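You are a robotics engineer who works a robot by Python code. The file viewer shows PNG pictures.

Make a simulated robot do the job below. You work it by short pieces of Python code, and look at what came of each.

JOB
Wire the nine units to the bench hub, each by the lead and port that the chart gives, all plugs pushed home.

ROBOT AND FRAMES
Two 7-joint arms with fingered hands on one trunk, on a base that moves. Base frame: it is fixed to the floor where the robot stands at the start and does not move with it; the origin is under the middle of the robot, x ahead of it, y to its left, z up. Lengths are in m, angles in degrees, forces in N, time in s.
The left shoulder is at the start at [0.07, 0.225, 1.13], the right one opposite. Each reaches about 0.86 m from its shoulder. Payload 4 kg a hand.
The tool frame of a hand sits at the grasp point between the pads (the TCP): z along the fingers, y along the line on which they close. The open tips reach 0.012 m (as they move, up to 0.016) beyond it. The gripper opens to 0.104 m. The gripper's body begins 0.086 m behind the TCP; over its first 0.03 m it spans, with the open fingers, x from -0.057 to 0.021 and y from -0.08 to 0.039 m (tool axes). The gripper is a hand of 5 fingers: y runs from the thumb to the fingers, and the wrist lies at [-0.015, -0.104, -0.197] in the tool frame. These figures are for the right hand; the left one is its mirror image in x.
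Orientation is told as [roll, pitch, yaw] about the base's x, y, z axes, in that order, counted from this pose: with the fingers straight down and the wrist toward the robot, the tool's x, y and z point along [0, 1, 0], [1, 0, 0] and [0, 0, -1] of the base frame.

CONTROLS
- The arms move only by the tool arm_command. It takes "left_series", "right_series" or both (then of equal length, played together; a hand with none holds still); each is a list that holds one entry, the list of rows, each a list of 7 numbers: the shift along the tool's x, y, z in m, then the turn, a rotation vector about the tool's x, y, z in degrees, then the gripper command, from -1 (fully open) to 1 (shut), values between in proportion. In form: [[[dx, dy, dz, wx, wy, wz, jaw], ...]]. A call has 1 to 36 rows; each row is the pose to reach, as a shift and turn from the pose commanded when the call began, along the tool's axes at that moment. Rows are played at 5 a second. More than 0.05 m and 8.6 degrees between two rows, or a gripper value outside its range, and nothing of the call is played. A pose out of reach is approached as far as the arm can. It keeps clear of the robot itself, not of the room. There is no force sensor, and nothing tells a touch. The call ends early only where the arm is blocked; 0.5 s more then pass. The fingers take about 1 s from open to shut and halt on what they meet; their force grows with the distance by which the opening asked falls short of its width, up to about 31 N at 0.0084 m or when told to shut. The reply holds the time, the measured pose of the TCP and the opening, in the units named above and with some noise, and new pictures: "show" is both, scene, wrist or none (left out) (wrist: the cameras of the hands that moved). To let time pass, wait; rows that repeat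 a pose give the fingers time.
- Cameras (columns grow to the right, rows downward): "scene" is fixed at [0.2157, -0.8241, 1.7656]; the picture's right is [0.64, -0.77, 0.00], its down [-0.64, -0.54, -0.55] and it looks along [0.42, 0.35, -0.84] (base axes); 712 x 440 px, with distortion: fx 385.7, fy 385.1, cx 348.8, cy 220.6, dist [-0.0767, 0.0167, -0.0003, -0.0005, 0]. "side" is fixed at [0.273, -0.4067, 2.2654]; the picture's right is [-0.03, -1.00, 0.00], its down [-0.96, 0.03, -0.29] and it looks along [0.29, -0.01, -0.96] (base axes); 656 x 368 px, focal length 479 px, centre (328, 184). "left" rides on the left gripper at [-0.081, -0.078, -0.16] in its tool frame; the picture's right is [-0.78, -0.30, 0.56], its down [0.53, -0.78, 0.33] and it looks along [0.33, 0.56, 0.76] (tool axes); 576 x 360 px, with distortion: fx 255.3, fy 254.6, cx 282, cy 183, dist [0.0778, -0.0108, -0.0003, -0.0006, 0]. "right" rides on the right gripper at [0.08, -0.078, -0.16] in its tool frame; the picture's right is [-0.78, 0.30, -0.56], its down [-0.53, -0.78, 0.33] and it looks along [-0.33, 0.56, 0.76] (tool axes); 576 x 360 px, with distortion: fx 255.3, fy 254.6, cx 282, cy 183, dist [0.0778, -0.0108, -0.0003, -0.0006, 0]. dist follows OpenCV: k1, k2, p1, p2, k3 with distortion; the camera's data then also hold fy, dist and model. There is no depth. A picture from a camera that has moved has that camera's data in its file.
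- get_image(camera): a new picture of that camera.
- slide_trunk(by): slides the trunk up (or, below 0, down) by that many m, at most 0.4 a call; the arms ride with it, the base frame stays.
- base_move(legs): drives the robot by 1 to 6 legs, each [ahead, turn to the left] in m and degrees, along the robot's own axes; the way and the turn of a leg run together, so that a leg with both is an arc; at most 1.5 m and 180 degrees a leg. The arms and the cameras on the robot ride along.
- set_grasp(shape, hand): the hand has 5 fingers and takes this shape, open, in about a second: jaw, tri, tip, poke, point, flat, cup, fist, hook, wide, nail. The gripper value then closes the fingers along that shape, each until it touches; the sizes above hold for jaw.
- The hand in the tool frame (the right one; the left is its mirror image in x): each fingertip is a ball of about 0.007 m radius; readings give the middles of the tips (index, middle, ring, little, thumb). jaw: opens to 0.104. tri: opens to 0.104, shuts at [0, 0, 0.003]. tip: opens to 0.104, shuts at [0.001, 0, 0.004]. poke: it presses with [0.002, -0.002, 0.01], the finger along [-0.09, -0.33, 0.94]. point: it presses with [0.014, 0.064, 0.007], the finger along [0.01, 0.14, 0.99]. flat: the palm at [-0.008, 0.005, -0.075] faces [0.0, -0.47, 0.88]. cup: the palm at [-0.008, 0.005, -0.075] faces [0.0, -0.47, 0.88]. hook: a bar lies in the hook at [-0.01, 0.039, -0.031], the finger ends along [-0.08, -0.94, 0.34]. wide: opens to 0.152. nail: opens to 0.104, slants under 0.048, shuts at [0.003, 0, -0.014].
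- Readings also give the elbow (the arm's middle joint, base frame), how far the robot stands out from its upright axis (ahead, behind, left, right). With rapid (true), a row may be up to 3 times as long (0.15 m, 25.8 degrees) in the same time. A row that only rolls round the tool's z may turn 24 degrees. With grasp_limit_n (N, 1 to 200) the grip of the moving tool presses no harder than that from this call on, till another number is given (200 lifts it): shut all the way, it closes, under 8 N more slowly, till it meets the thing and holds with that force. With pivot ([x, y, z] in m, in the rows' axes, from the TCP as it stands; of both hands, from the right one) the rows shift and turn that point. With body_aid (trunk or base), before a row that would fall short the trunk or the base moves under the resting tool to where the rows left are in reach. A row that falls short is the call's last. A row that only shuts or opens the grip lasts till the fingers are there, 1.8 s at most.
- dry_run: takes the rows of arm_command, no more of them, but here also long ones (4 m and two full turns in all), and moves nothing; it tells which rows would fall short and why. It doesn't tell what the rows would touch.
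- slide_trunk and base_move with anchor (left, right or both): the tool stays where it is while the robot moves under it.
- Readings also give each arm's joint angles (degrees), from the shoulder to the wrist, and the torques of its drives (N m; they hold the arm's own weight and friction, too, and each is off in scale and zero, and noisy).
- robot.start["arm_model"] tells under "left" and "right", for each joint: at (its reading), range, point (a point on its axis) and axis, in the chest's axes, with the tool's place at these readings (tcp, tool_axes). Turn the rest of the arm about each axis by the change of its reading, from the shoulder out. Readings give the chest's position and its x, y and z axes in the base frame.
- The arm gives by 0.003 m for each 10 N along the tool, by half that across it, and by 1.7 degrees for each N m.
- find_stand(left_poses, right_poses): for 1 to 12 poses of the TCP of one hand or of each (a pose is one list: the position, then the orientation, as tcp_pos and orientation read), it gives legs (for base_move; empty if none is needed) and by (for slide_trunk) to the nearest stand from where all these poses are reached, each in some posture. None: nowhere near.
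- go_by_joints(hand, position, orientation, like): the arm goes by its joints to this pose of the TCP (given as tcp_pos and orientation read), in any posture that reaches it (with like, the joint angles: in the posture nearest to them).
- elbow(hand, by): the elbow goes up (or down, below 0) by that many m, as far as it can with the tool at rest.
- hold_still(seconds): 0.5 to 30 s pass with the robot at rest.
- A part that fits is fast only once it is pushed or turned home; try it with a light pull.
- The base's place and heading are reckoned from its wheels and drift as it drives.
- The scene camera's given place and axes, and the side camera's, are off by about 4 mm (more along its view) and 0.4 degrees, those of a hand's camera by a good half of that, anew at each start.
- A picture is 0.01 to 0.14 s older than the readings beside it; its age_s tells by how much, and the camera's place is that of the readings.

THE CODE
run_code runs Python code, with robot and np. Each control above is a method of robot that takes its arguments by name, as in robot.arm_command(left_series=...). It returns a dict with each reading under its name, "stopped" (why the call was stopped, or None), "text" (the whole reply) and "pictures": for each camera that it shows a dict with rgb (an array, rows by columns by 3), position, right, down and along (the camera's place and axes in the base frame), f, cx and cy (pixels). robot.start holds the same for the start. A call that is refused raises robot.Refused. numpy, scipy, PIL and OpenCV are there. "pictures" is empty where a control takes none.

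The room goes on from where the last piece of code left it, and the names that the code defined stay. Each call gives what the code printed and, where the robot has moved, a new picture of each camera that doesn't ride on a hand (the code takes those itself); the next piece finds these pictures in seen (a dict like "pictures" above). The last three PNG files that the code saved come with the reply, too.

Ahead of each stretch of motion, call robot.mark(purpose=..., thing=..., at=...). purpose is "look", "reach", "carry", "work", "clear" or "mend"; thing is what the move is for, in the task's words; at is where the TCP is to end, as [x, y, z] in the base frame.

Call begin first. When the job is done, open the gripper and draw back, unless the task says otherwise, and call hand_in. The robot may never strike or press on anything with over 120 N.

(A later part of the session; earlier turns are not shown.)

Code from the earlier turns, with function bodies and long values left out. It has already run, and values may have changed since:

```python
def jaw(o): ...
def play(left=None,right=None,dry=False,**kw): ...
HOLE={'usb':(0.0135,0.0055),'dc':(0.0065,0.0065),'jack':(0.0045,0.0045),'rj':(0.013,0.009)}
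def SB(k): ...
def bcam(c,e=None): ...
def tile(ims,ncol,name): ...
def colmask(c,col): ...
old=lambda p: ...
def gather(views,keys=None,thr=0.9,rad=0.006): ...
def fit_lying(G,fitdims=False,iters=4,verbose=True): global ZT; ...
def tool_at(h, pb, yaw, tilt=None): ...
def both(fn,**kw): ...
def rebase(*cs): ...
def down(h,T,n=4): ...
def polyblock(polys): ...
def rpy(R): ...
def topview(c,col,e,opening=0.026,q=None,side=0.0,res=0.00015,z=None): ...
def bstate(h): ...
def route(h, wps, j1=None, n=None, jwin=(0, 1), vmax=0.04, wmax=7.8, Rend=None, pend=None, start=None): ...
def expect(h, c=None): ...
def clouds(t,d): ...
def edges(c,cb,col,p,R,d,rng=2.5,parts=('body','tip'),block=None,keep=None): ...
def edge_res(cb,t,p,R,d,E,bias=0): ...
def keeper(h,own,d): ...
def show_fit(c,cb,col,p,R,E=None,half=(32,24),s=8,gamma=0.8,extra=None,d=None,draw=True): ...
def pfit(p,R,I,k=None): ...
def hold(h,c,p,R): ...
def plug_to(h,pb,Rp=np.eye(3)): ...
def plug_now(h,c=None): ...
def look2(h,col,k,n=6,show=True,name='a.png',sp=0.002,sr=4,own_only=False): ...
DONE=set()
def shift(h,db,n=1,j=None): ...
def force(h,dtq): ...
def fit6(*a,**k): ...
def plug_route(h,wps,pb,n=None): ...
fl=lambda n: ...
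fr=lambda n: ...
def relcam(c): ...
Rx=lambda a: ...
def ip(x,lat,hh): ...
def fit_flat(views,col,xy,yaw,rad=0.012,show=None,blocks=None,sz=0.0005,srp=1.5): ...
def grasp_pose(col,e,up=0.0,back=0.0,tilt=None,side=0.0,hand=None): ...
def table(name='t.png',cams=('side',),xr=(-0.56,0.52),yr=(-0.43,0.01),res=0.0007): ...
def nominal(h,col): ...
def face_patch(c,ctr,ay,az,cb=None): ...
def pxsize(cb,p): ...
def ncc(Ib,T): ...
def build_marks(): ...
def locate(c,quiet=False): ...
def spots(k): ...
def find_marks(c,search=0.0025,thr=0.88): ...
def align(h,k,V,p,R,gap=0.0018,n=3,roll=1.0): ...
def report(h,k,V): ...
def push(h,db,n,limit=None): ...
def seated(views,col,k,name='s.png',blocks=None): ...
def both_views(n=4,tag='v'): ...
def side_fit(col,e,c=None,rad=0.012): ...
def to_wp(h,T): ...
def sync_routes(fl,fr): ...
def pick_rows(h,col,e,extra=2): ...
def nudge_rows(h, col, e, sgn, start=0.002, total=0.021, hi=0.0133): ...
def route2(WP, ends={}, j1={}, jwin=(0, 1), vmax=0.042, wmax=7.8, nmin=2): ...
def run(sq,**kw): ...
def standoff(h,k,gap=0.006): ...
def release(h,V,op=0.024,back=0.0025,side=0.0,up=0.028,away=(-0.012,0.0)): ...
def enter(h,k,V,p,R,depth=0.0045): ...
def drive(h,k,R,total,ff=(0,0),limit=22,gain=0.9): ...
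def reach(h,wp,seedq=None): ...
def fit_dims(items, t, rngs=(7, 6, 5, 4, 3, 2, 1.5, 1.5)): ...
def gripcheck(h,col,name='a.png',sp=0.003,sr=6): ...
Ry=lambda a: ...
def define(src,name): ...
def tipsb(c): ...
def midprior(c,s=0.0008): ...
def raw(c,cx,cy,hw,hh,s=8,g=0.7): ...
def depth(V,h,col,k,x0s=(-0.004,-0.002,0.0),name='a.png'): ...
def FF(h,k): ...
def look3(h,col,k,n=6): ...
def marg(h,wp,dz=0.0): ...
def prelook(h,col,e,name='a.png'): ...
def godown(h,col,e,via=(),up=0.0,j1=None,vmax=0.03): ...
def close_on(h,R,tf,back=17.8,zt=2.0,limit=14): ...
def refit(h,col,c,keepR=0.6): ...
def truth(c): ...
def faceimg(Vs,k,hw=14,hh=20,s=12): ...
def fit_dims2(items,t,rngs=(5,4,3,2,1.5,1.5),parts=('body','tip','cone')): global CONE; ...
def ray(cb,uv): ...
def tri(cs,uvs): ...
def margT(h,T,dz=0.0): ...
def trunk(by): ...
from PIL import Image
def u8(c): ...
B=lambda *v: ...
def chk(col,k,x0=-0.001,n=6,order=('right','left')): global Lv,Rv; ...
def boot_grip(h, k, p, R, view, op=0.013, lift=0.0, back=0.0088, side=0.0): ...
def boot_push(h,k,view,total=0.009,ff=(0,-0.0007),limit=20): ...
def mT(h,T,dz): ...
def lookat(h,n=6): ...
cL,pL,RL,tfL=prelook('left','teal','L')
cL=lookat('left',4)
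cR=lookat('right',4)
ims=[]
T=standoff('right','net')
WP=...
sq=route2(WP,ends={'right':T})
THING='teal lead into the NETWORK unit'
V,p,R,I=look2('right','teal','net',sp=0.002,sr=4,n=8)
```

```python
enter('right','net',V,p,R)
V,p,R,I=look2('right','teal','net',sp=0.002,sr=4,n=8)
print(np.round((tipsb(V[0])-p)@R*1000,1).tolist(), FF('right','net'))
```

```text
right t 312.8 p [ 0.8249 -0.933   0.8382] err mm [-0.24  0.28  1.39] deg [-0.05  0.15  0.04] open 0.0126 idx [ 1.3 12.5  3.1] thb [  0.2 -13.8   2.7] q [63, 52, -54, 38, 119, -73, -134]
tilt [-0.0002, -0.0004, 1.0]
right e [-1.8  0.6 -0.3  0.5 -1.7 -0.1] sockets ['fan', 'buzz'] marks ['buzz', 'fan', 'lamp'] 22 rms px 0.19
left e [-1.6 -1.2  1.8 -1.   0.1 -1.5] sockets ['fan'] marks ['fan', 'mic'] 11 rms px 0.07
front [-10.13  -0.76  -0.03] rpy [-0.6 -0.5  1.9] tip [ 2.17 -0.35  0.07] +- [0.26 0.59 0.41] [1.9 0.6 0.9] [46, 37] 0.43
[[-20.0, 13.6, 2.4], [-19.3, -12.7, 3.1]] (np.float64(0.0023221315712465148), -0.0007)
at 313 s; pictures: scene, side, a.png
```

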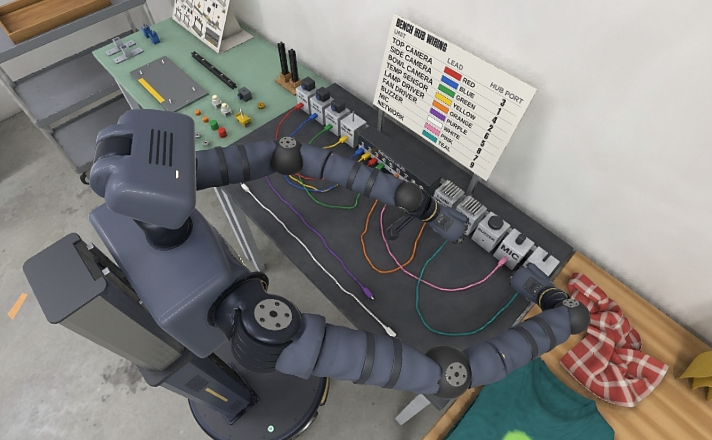

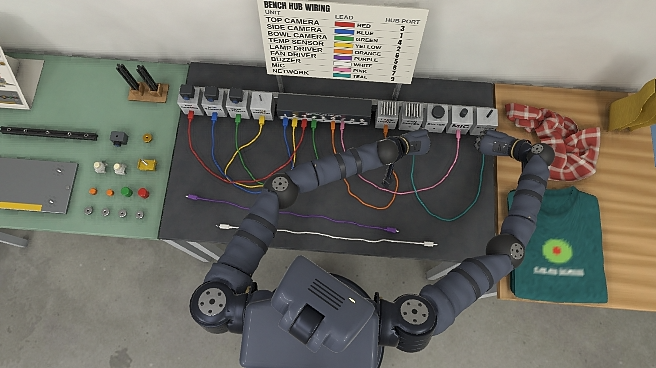

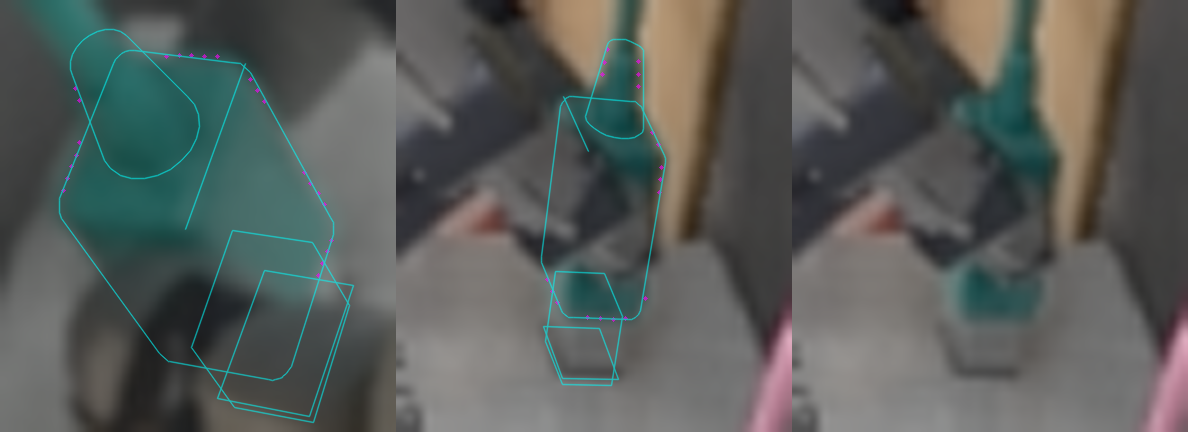

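```python
drive('right','net',R,0.0178,(0.0018,-0.0012),gain=0.8)
V,p,R,I=look3('right','teal','net')
```

```text
right t 314.7 p [ 0.838  -0.9339  0.8384] err mm [-5.12 -1.03  2.59] deg [-0.03  0.45 -0.06] open 0.0129 idx [ 2.3 10.5  3.7] thb [  2.1 -12.8   3. ] q [67, 47, -54, 28, 117, -76, -137]
tilt [-0.0022, 0.0, 1.0]
right e [-0.6  0.2 -0.  -1.4 -1.3 -2.6] sockets ['fan', 'buzz'] marks ['buzz', 'fan', 'lamp'] 19 rms px 0.15
left e [-1.2  0.1  1.2 -0.5 -0.  -1.2] sockets ['fan'] marks ['buzz', 'fan', 'mic'] 15 rms px 0.08
front [0.03 0.14 0.13] rpy [-2.  -0.1 -0.5] tip [12.33  0.03  0.14] +- [0.31 0.59 0.48] [1.8 0.6 0.9] [50, 23] 0.41
front [0.05 0.15 0.12] rpy [-2.  -0.1 -0.5] tip [12.35  0.04  0.13] +- [0.31 0.59 0.48] [1.8 0.6 0.9] [50, 23] 0.4
front [0.06 0.16 0.11] rpy [-2.  -0.1 -0.5] tip [12.36  0.05  0.12] +- [0.31 0.59 0.48] [1.8 0.6 0.9] [50, 23] 0.4
tips in plug frame [[-18.2, 11.2, 2.5], [-17.4, -12.1, 2.4]]
   by hand pose [3.84 0.91 0.9 ] commanded [10.    2.29 -1.08]
at 315 s; pictures: scene, side, a.png
```

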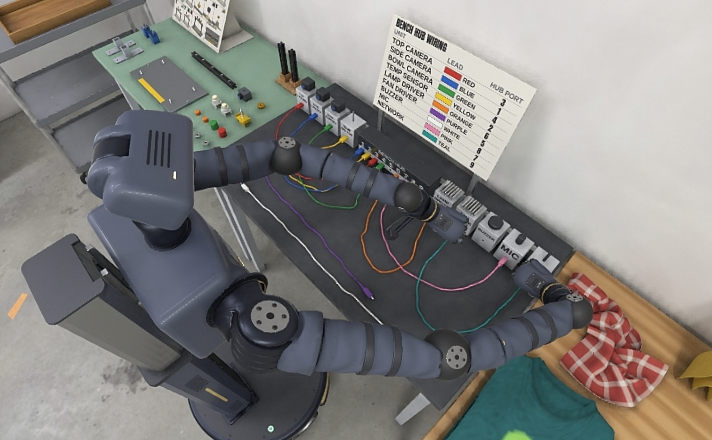

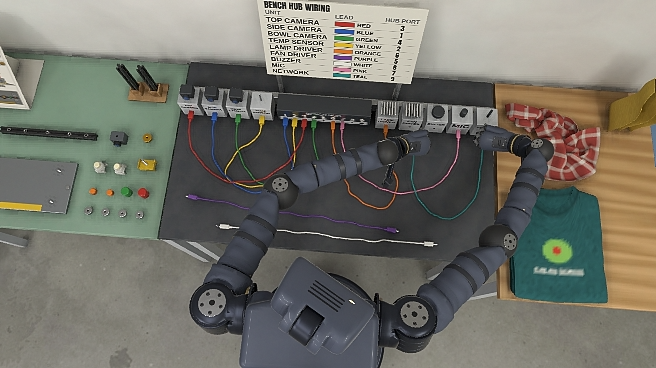

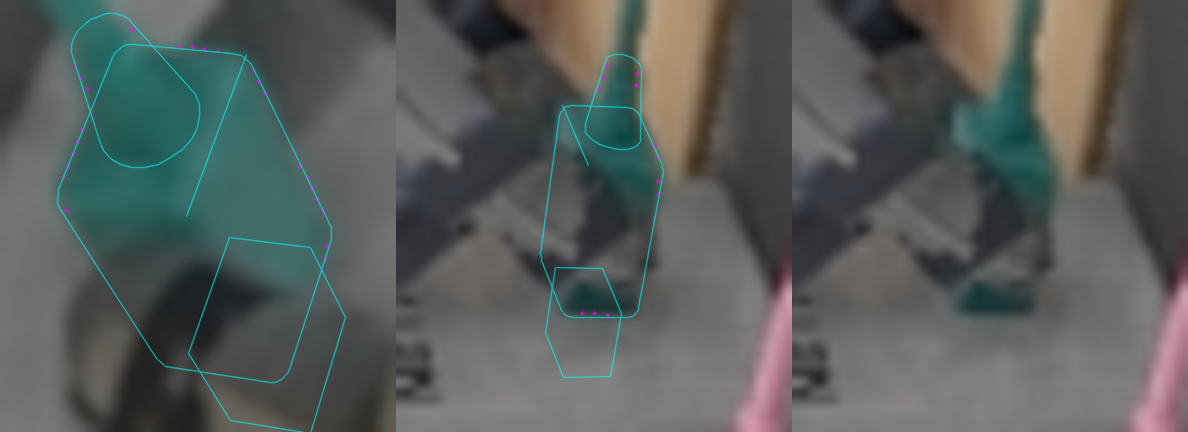

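```python
release('right',V,op=0.026,back=0.003,up=0.028,away=(-0.012,0))
DONE.add('net')
Lv,Rv=both_views(6); seated([Rv,Lv],'teal','net')
def fitheld(h,col,name='a.png'):
    A,O=(Lv,Rv) if h=='left' else (Rv,Lv)
    p,R=plug_now(h,A); p,R,I=fit6([A,O],col,p,R,h=h,sp=0.003,sr=6,prior=midprior(A,0.0015)); pfit(p,R,I)
    print('tips',np.round((tipsb(A)-p)@R*1000,1).tolist()); kw=dict(half=(22,24),s=9,gamma=0.7)
    tile([show_fit(c_,I['cbs'][i],col,p,R,I['E'][i],**kw) for i,c_ in enumerate([A,O])]+[show_fit(O,I['cbs'][1],col,p,R,draw=False,**kw)],3,name)
    return A,p,R
A,pH,RH=fitheld('left','teal')
```

```text
right t 316.6 p [ 0.8348 -0.9341  0.8394] err mm [ 0.91 -0.96  1.49] deg [-0.05  0.15  0.04] open 0.0284 idx [-0.1 19.9  4.1] thb [  0.6 -21.    3. ] q [65, 50, -53, 33, 118, -75, -136]
right t 318.0 p [ 0.8208 -0.9311  0.8665] err mm [-1.17  0.62  0.59] deg [-0.05  0.15  0.04] open 0.0284 idx [-0.1 19.9  4.1] thb [  0.6 -21.    3. ] q [65, 56, -56, 43, 120, -73, -130]
left e [-2.2 -0.8 -1.3 -0.5  0.6 -0.5] sockets ['fan'] marks ['fan', 'mic', 'net'] 20 rms px 0.13
right e [-1.4  0.5 -1.1 -2.3 -0.9 -0.9] sockets ['fan', 'buzz'] marks ['buzz', 'fan', 'net'] 23 rms px 0.15
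front [ 0.16  0.35 -0.04] rpy [1.1 0.9 0.2] tip [12.46  0.4  -0.23] +- [0.25 0.3  0.24] [0.9 0.4 0.5] [106, 70] 0.41
front [ -30.49 -292.97   25.81] rpy [ 4.4 -4.2 -1.2] tip [ -18.22 -293.22   26.71] +- [0.24 0.57 0.35] [1.9 0.5 0.9] [44, 47] 0.42
tips [[-19.7, -12.0, 3.7], [-20.2, 14.4, 4.7]]
at 318 s; pictures: scene, side, s.png, a.png
```

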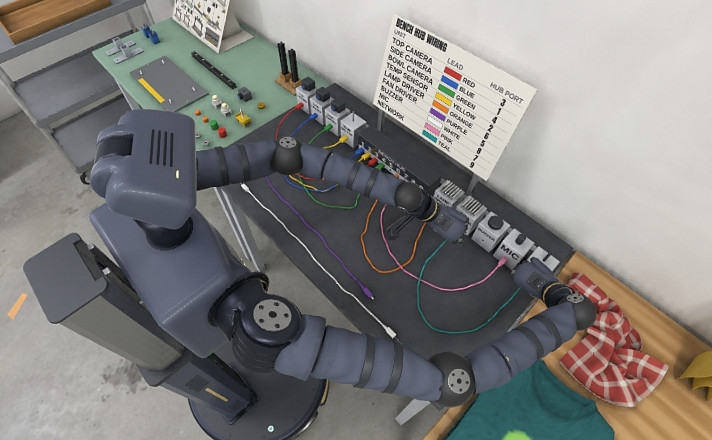

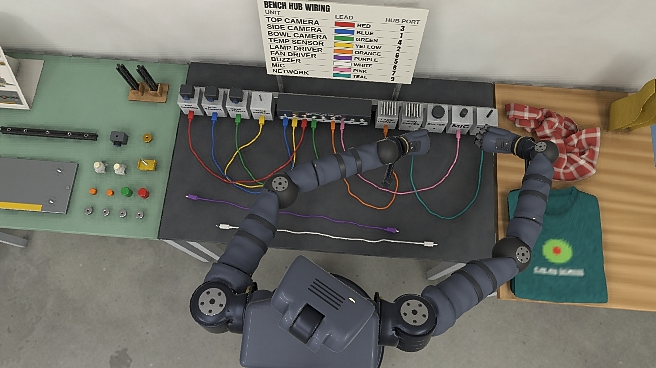

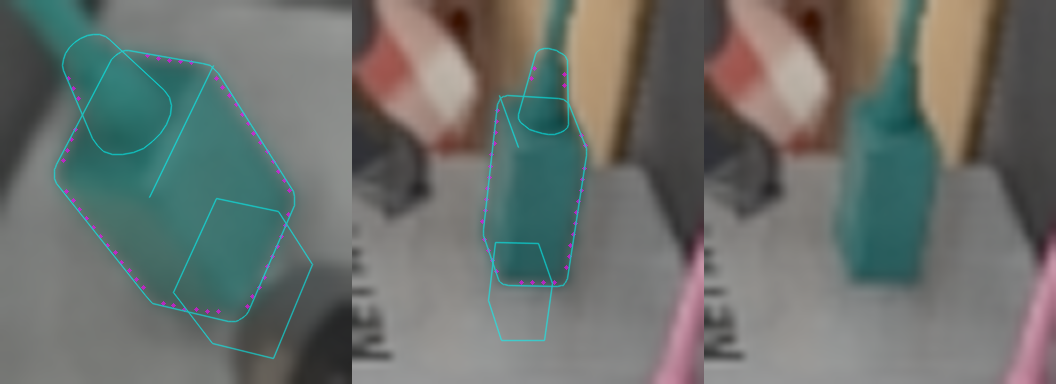

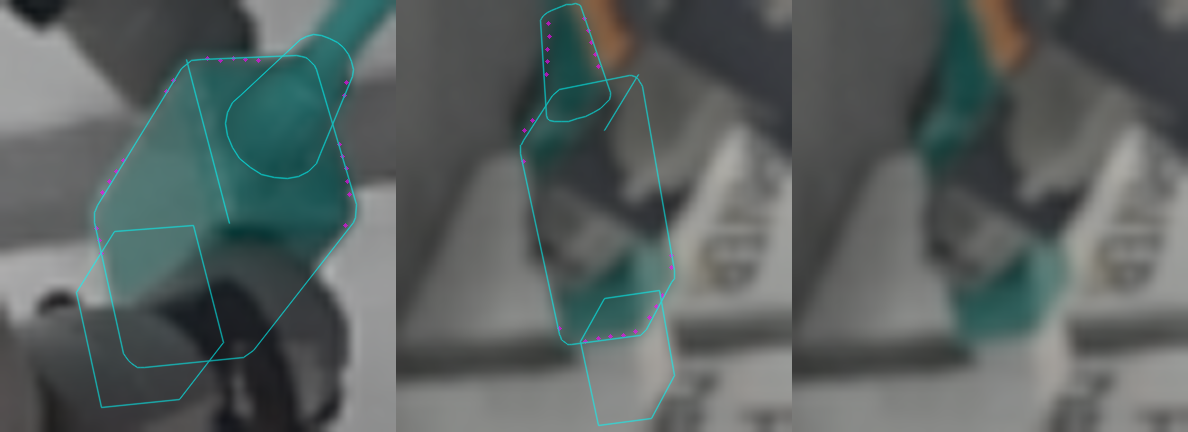

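```python
hold('left',A,pH,RH); rebase(Rv)
THING='teal lead into hub port 9'
T=standoff('left','h9'); e=to_wp('left',T); print(np.round(e,4))
sq=route2({'left':[(-0.056,-0.215,0.036,0),(-0.048,-0.14,0.024,0)],'right':[(-0.045,-0.47,0.036,0),(-0.05,-0.38,0.032,0),(-0.05,-0.345,0.028,0)]},ends={'left':T},vmax=0.03)
robot.mark(purpose='carry',thing=THING,at=T[0].tolist())
print(run(sq))
V,p,R,I=look2('left','teal','h9',sp=0.003,sr=6)
Image.fromarray(np.vstack([u8(V[0]),u8(V[1])])).resize((1152,1440),Image.LANCZOS).save('b.png')
```

```text
[-0.0395 -0.1214  0.0028  0.8371 35.7599]
DRY 8 every row is in reach
left fingertips at the last pose, as now bent (base frame): [[0.862, -0.556, 0.835], [0.835, -0.532, 0.89], [0.844, -0.53, 0.905], [0.851, -0.529, 0.916], [0.865, -0.529, 0.836]]
right fingertips at the last pose, as now bent (base frame): [[0.831, -0.741, 0.859], [0.801, -0.762, 0.905], [0.808, -0.766, 0.921], [0.813, -0.767, 0.933], [0.824, -0.782, 0.86]]
left t 320.1 p [ 0.8621 -0.5401  0.8369] err mm [ 1.32  1.29 -0.05] deg [-0.   -0.06 -0.02] open 0.0153 idx [-1.3 12.8  3.7] thb [  1.2 -12.5   3.5] q [79, 14, -94, 76, 66, -29, -27]
right t 320.1 p [ 0.8256 -0.7606  0.8625] err mm [1.79 0.15 0.51] deg [-0.    0.    0.11] open 0.0284 idx [-0.1 19.9  4.1] thb [  0.6 -21.    3. ] q [58, 61, -61, 84, 109, -46, -98]
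True
left e [-0.6  0.2 -0.6 -2.2 -0.6 -0.7] sockets ['h8', 'fan', 'buzz'] marks ['buzz', 'fan'] 28 rms px 0.1
right e [ 0.2  0.4  0.   1.7  0.3 -0.8] sockets [] marks ['buzz', 'lamp'] 14 rms px 0.11
front [-18.76   2.52   0.47] rpy [-3.1  1.3 -0.6] tip [-6.47  2.38  0.2 ] +- [0.27 0.62 0.39] [2.  0.6 1. ] [44, 37] 0.27
at 320 s; pictures: scene, side, a.png, b.png
```

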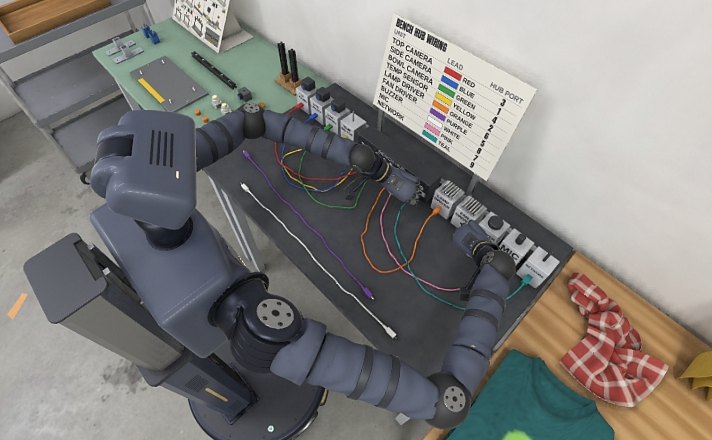

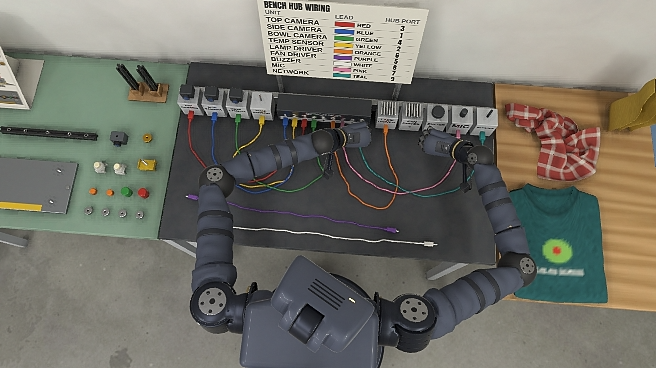

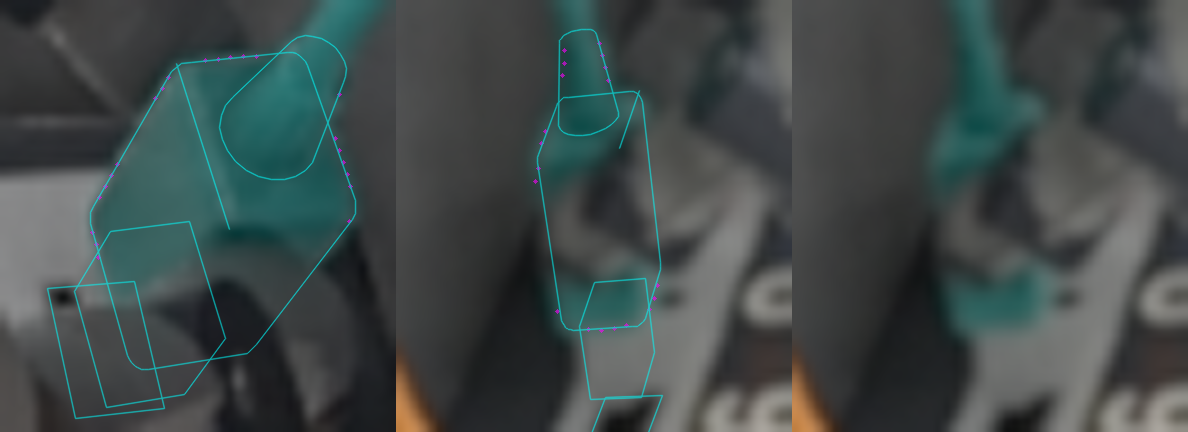

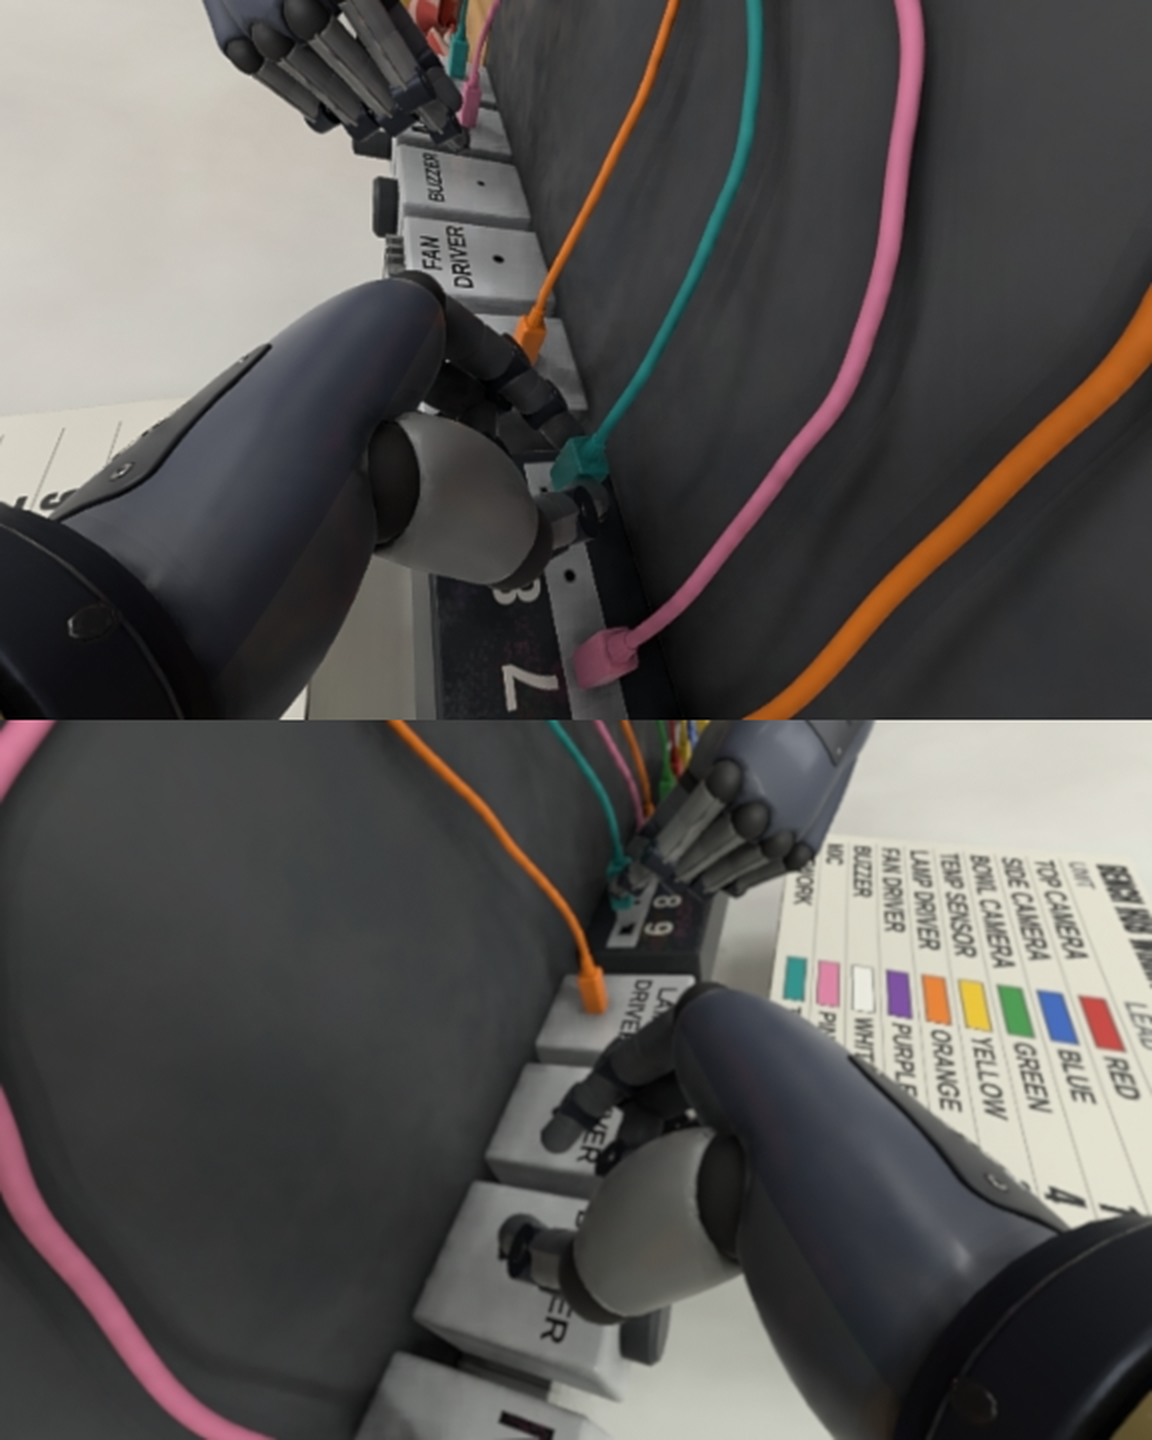

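```python
align('left','h9',V,p,R,gap=0.0024,roll=0.7)
V,p,R,I=look2('left','teal','h9',sp=0.002,sr=4,n=8)
```

```text
left t 321.1 p [ 0.8643 -0.544   0.8365] err mm [-1.23 -1.06 -0.11] deg [ 0.09  0.05 -0.14] open 0.0153 idx [-1.3 12.8  3.7] thb [  1.2 -12.5   3.5] q [79, 13, -95, 75, 62, -30, -25]
left e [ 0.3 -1.1  0.2 -0.5 -0.6 -1.1] sockets ['h8', 'fan', 'buzz'] marks ['buzz', 'fan'] 25 rms px 0.12
right e [-0.5 -0.5 -1.1 -0.4  0.7 -0.1] sockets [] marks ['buzz', 'lamp'] 14 rms px 0.11
front [-15.44  -1.16  -0.43] rpy [-1.2 -0.  -0.4] tip [-3.14 -1.26 -0.42] +- [0.29 0.62 0.41] [2.  0.6 1. ] [43, 34] 0.2
at 321 s; pictures: scene, side, a.png
```

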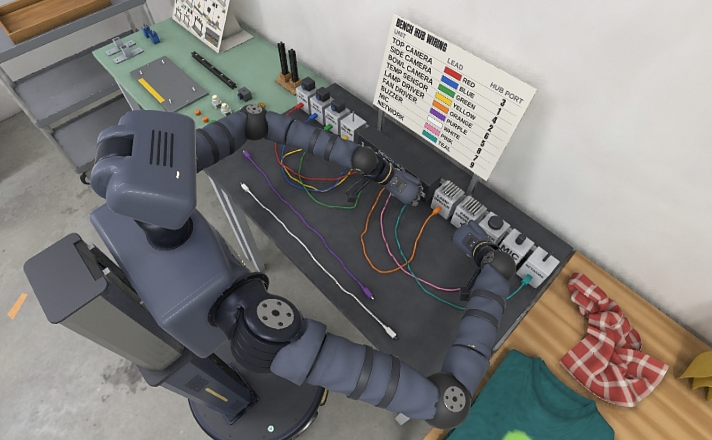

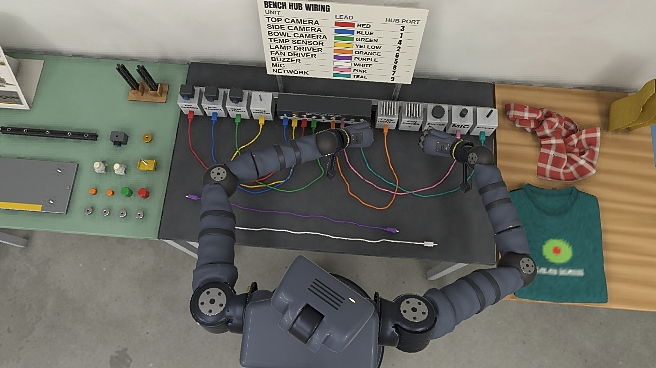

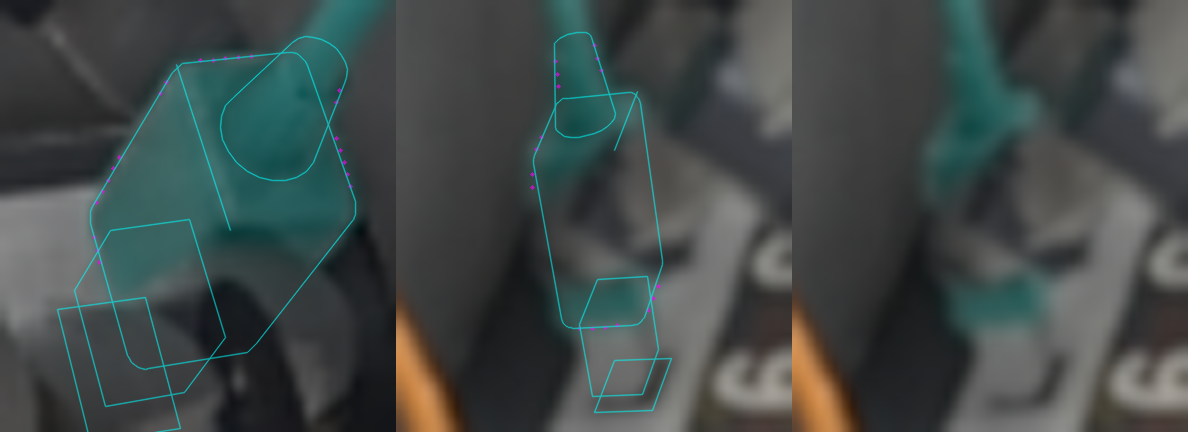

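```python
enter('left','h9',V,p+np.array([0,0.0002,0]),R)
V,p,R,I=look2('left','teal','h9',sp=0.002,sr=4,n=8)
print(np.round((tipsb(V[0])-p)@R*1000,1).tolist(), FF('left','h9'))
```

```text
left t 322.4 p [ 0.8694 -0.5447  0.8372] err mm [-2.96 -0.99  0.56] deg [ 0.03  0.04 -0.08] open 0.0149 idx [-1.3 14.3  3.5] thb [ -0.4 -13.3   3.8] q [79, 12, -95, 73, 64, -30, -28]
tilt [-0.0002, -0.0001, 1.0]
left e [-0.9 -0.4 -0.1  0.2 -0.4 -1.8] sockets ['h8', 'fan', 'buzz'] marks ['buzz', 'fan'] 29 rms px 0.12
right e [-0.4 -0.5 -1.1 -0.5  0.9 -0.2] sockets [] marks ['buzz', 'lamp'] 14 rms px 0.12
front [-10.53  -0.41  -0.1 ] rpy [-3.9  0.1  2.6] tip [ 1.76  0.15 -0.13] +- [0.33 0.6  0.44] [2.  0.6 0.9] [49, 31] 0.29
[[-19.4, -13.4, 1.8], [-17.8, 14.1, 2.9]] (np.float64(0.0017318913352746038), -0.0007)
at 322 s; pictures: scene, side, a.png
```

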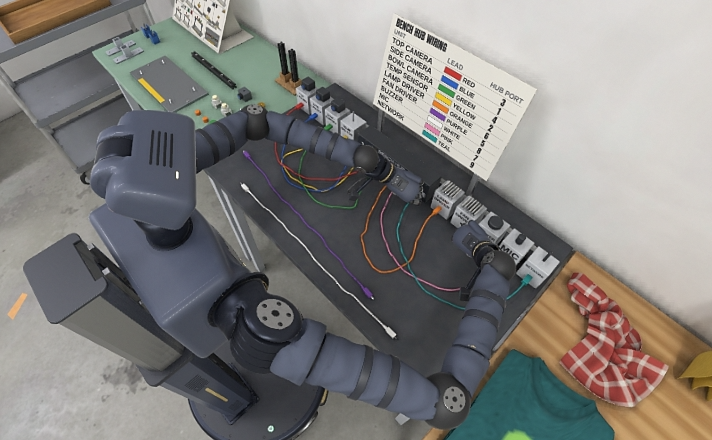

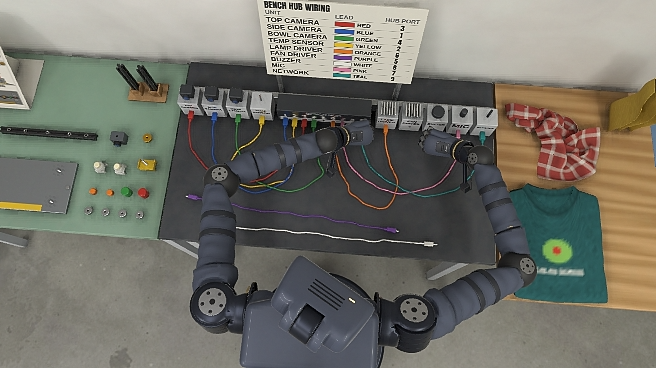

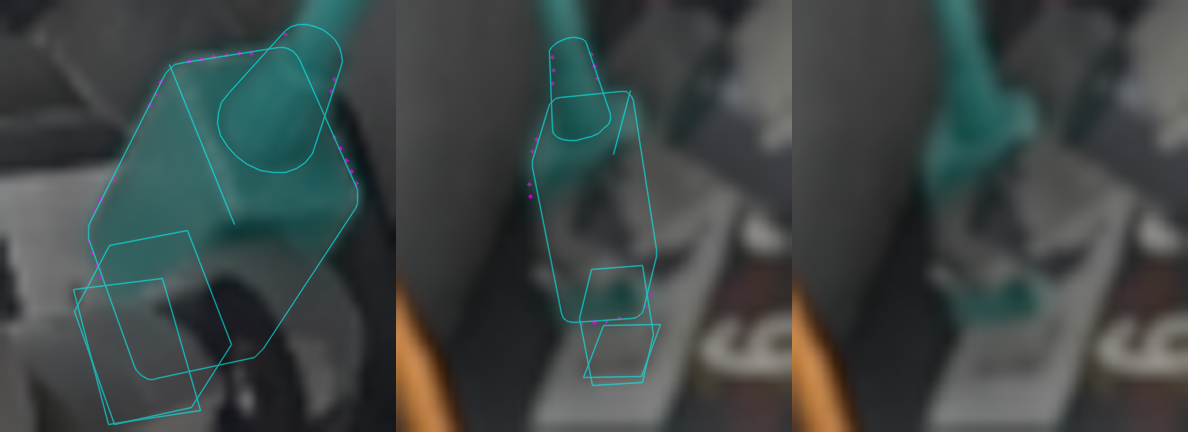

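```python
drive('left','h9',R,0.018,(0.0014,-0.0016),gain=0.8)
V,p,R,I=look3('left','teal','h9')
```

```text
left t 324.1 p [ 0.8811 -0.5444  0.8371] err mm [-9.42 -0.95  2.1 ] deg [-0.05  0.25 -0.08] open 0.0145 idx [-2.4 12.5  3.1] thb [ -1.5 -11.8   1.6] q [80, 10, -96, 69, 70, -28, -34]
tilt [-0.0027, 0.0005, 1.0]
left e [-1.   0.5  0.2  1.3 -0.4 -0.2] sockets ['h8', 'fan', 'buzz'] marks ['buzz', 'fan', 'lamp'] 29 rms px 0.11
right e [-0.2 -0.5 -0.5  0.4  0.5 -1.6] sockets [] marks ['buzz', 'lamp'] 13 rms px 0.11
front [-1.01  0.24  0.1 ] rpy [-1.3  0.3  1. ] tip [11.29  0.46  0.03] +- [0.41 0.68 0.54] [2.  0.7 0.9] [48, 18] 0.23
front [-1.    0.25  0.13] rpy [-1.4  0.3  1. ] tip [11.3   0.47  0.07] +- [0.41 0.68 0.52] [2.  0.7 0.9] [47, 18] 0.21
front [-0.97  0.25  0.12] rpy [-1.3  0.3  1. ] tip [11.32  0.47  0.06] +- [0.41 0.67 0.52] [2.  0.7 0.9] [48, 18] 0.22
tips in plug frame [[-17.7, -11.5, 2.5], [-17.9, 12.8, 3.9]]
   by hand pose [2.65 0.21 1.12] commanded [10.2   2.51 -1.65]
at 324 s; pictures: scene, side, a.png
```

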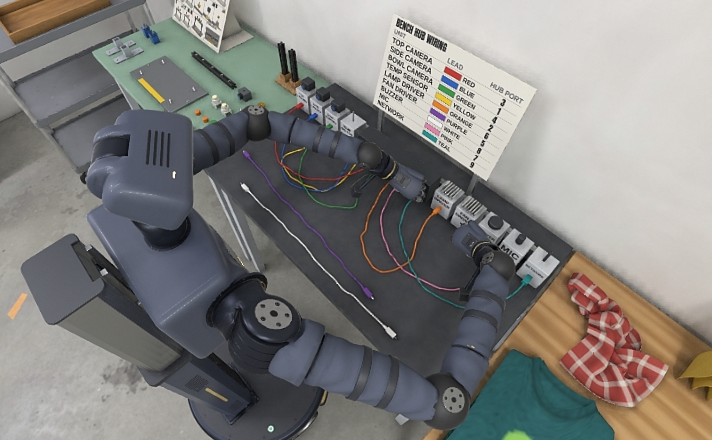

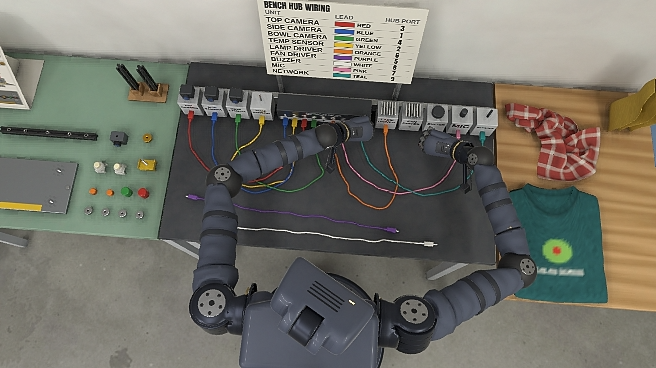

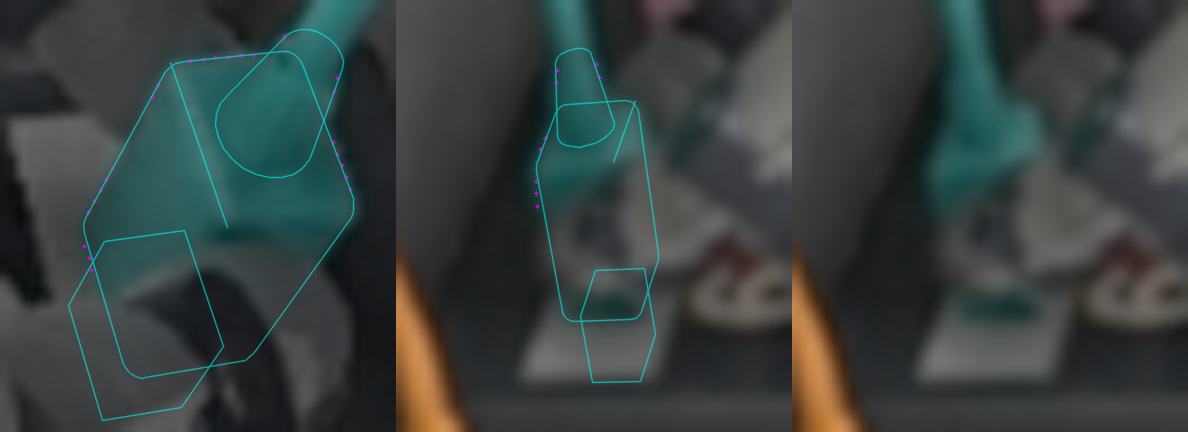

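```python
release('left',V,op=0.025,back=0.003,up=0.028,away=(-0.012,0))
DONE.add('h9')
Lv,Rv=both_views(8); seated([Lv,Rv],'teal','h9')
for col,k in (('pink','h7'),('orange','h6'),('orange','lamp'),('pink','mic')):
    try:
        p_,R_,I_=fit6([Lv,Rv],col,SB(k)-[0.0007,0,0],np.eye(3),sp=[0.003,0.0005,0.0005],sr=[1.5,2,2]); print(k,end=' '); pfit(p_,R_,I_,k)
    except Exception as ex: print(k,ex)
table();
```

```text
left t 325.8 p [ 0.88   -0.5444  0.8377] err mm [ 0.2   0.01 -0.12] deg [0.13 0.03 0.02] open 0.0272 idx [-1.2 19.5  3. ] thb [ -0.9 -19.6   2.5] q [80, 11, -95, 71, 67, -29, -30]
left t 327.0 p [ 0.8663 -0.544   0.8662] err mm [-1.58 -1.01  0.38] deg [-0.07 -0.05  0.03] open 0.0281 idx [ 0.  19.7  2.8] thb [ -0.9 -19.6   2.5] q [82, 13, -94, 76, 65, -32, -26]
left e [-0.9  0.8 -0.2  0.6 -0.7 -2. ] sockets ['h8', 'fan', 'buzz'] marks ['buzz', 'fan', 'lamp'] 26 rms px 0.12
right e [-0.4  0.3 -0.9  0.9  0.5 -0.2] sockets [] marks ['buzz', 'lamp'] 10 rms px 0.1
front [-0.75  0.24  0.08] rpy [-0.8  1.1  0.6] tip [11.55  0.36 -0.16] +- [0.25 0.27 0.24] [0.9 0.4 0.5] [104, 73] 0.31
h7 front [-0.58  0.01  0.31] rpy [0.1 0.1 0.2] tip [12.42  0.05  0.28] +- [0.43 0.15 0.34] [0.7 0.6 0.2] [105, 50] 0.27
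h6 front [-0.71  0.26  0.17] rpy [-0.6  0.1  0.5] tip [8.09 0.34 0.15] +- [0.79 0.99 0.42] [1.4 0.7 1.9] [0, 41] 0.46
lamp front [-0.61  0.19  0.36] rpy [-0.5  1.5 -0.6] tip [8.19 0.09 0.13] +- [0.18 0.21 0.16] [1.  0.2 0.4] [79, 74] 0.56
mic front [ 0.59  0.01 -0.16] rpy [0.2 1.  0.2] tip [13.59  0.05 -0.4 ] +- [0.92 1.14 0.65] [1.5 1.  1.9] [39, 0] 0.33
at 327 s; pictures: scene, side, s.png, t.png
```

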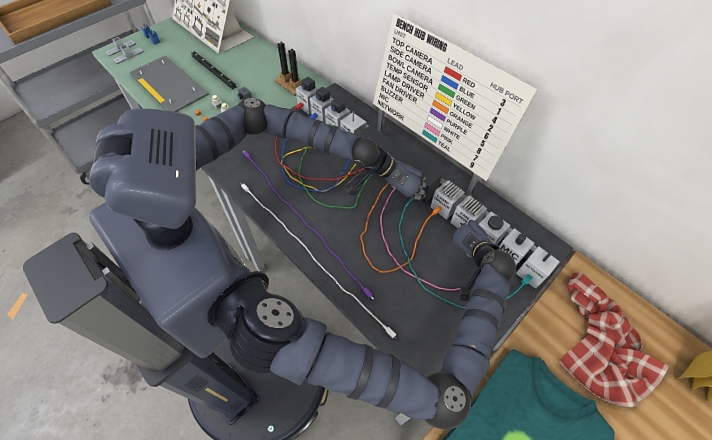

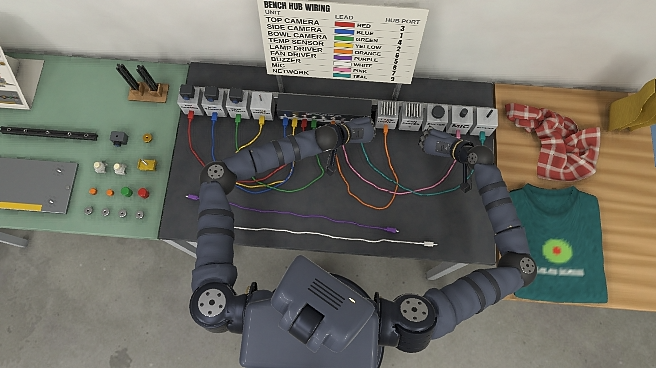

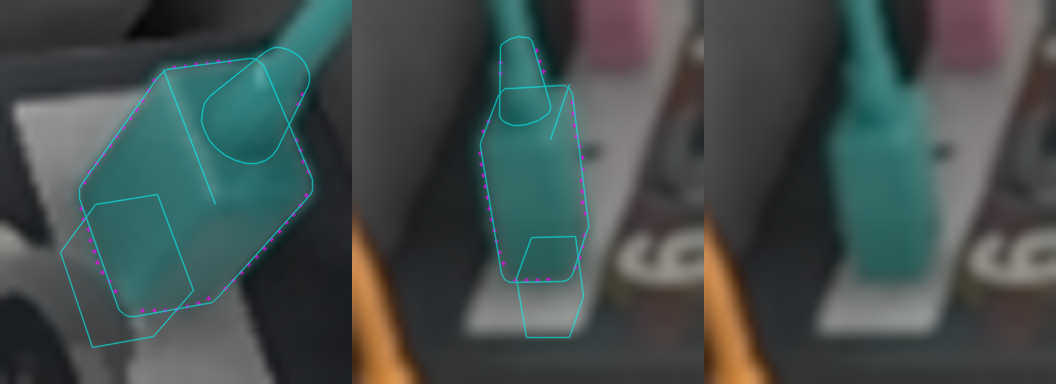

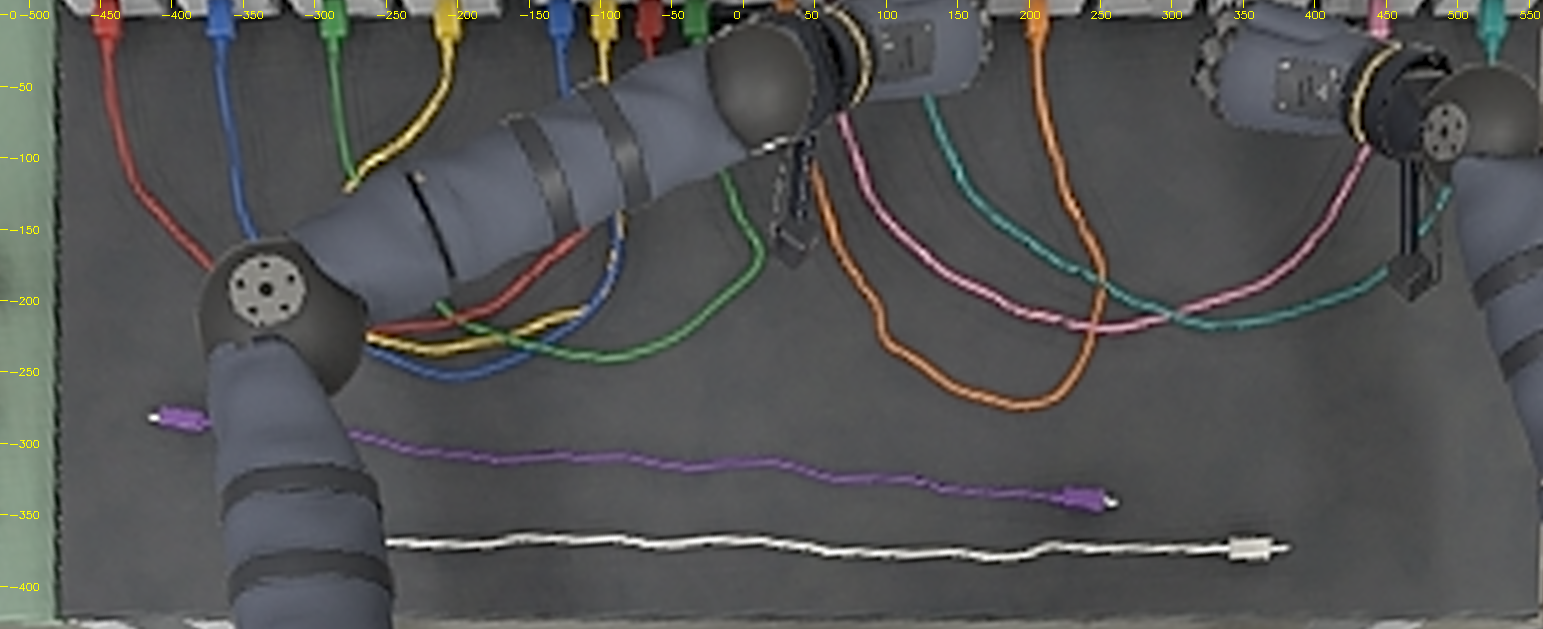

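```python
rebase(Lv); rebase(Rv)
THING='purple lead'
TL=grasp_pose('purple','L',back=0.003); TR=grasp_pose('purple','R',back=0.0005); wl=to_wp('left',TL); wr=to_wp('right',TR)
robot.mark(purpose='reach',thing=THING,at=TL[0].tolist())
trunk(0.11)
WP={'left':[(-0.14,0.10,0.12,30),(-0.255,0.33,0.06,72),(wl[0],wl[1],wl[2]+0.025,wl[3]),wl],
    'right':[(-0.16,-0.32,0.12,-35),(-0.31,-0.26,0.06,-82),(wr[0],wr[1],wr[2]+0.025,wr[3]),wr]}
sq=route2(WP,j1={'left':jaw(0.025),'right':jaw(0.025)},jwin=(0.1,0.6))
print(len(sq['left'])); print(run(sq))
cR,pR,RR,tfR=prelook('right','purple','R',name='a.png')
cL,pL,RL,tfL=prelook('left','purple','L',name='b.png')
```

```text
trunk None 0.1088
left [-1.  -0.4 -1.2]
right [0.4 0.1 0.3]
18
DRY 18 every row is in reach
left fingertips at the last pose, as now bent (base frame): [[0.696, -0.016, 0.806], [0.667, -0.036, 0.849], [0.666, -0.028, 0.866], [0.666, -0.023, 0.879], [0.657, -0.008, 0.805]]
right fingertips at the last pose, as now bent (base frame): [[0.57, -0.621, 0.806], [0.552, -0.591, 0.851], [0.548, -0.597, 0.868], [0.546, -0.601, 0.88], [0.531, -0.612, 0.806]]
left t 333.2 p [ 0.678  -0.0132  0.81  ] err mm [-0.22 -1.19  1.21] deg [-0.07 -0.29  0.11] open 0.025 idx [ 0.4 16.2  3.2] thb [  1.5 -15.5   2.8] q [45, 71, -96, 121, -6, -77, 65]
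right t 333.2 p [ 0.5511 -0.6164  0.8113] err mm [ 0.66 -0.7   2.51] deg [-0.16 -0.27 -0.09] open 0.0247 idx [-0.4 19.4  3.2] thb [ -0.9 -21.1   2.6] q [0, 21, -51, 121, -41, -107, 32]
True
right e [-0.8  0.7 -0.3  0.6  0.8 -2.3] sockets ['fan', 'buzz'] marks ['buzz', 'fan', 'mic', 'net'] 45 rms px 0.11
front [-341.83 -251.05  -25.83] rpy [ -0.2   1.  -94.7] tip [-342.55 -259.82  -25.98] +- [0.71 1.28 0.57] [2.9 1.  1.1] [27] 0.22
hand off [0.4 0.5 1.7] tips in plug frame [[-16.6, 19.8, 2.6], [-17.0, -20.7, 3.1]]
left e [-0.  -0.4 -0.7  0.3  1.  -0.7] sockets [] marks ['side'] 12 rms px 0.07
front [-282.91  405.66  -25.61] rpy [ 0.6  0.8 84.7] tip [-282.1   414.42  -25.74] +- [0.85 1.22 0.51] [2.8 0.8 1. ] [29] 0.25
hand off [-0.4 -2.   2.1] tips in plug frame [[-23.7, -16.4, 2.8], [-22.7, 15.3, 3.4]]
at 333 s; pictures: scene, side, a.png, b.png
```

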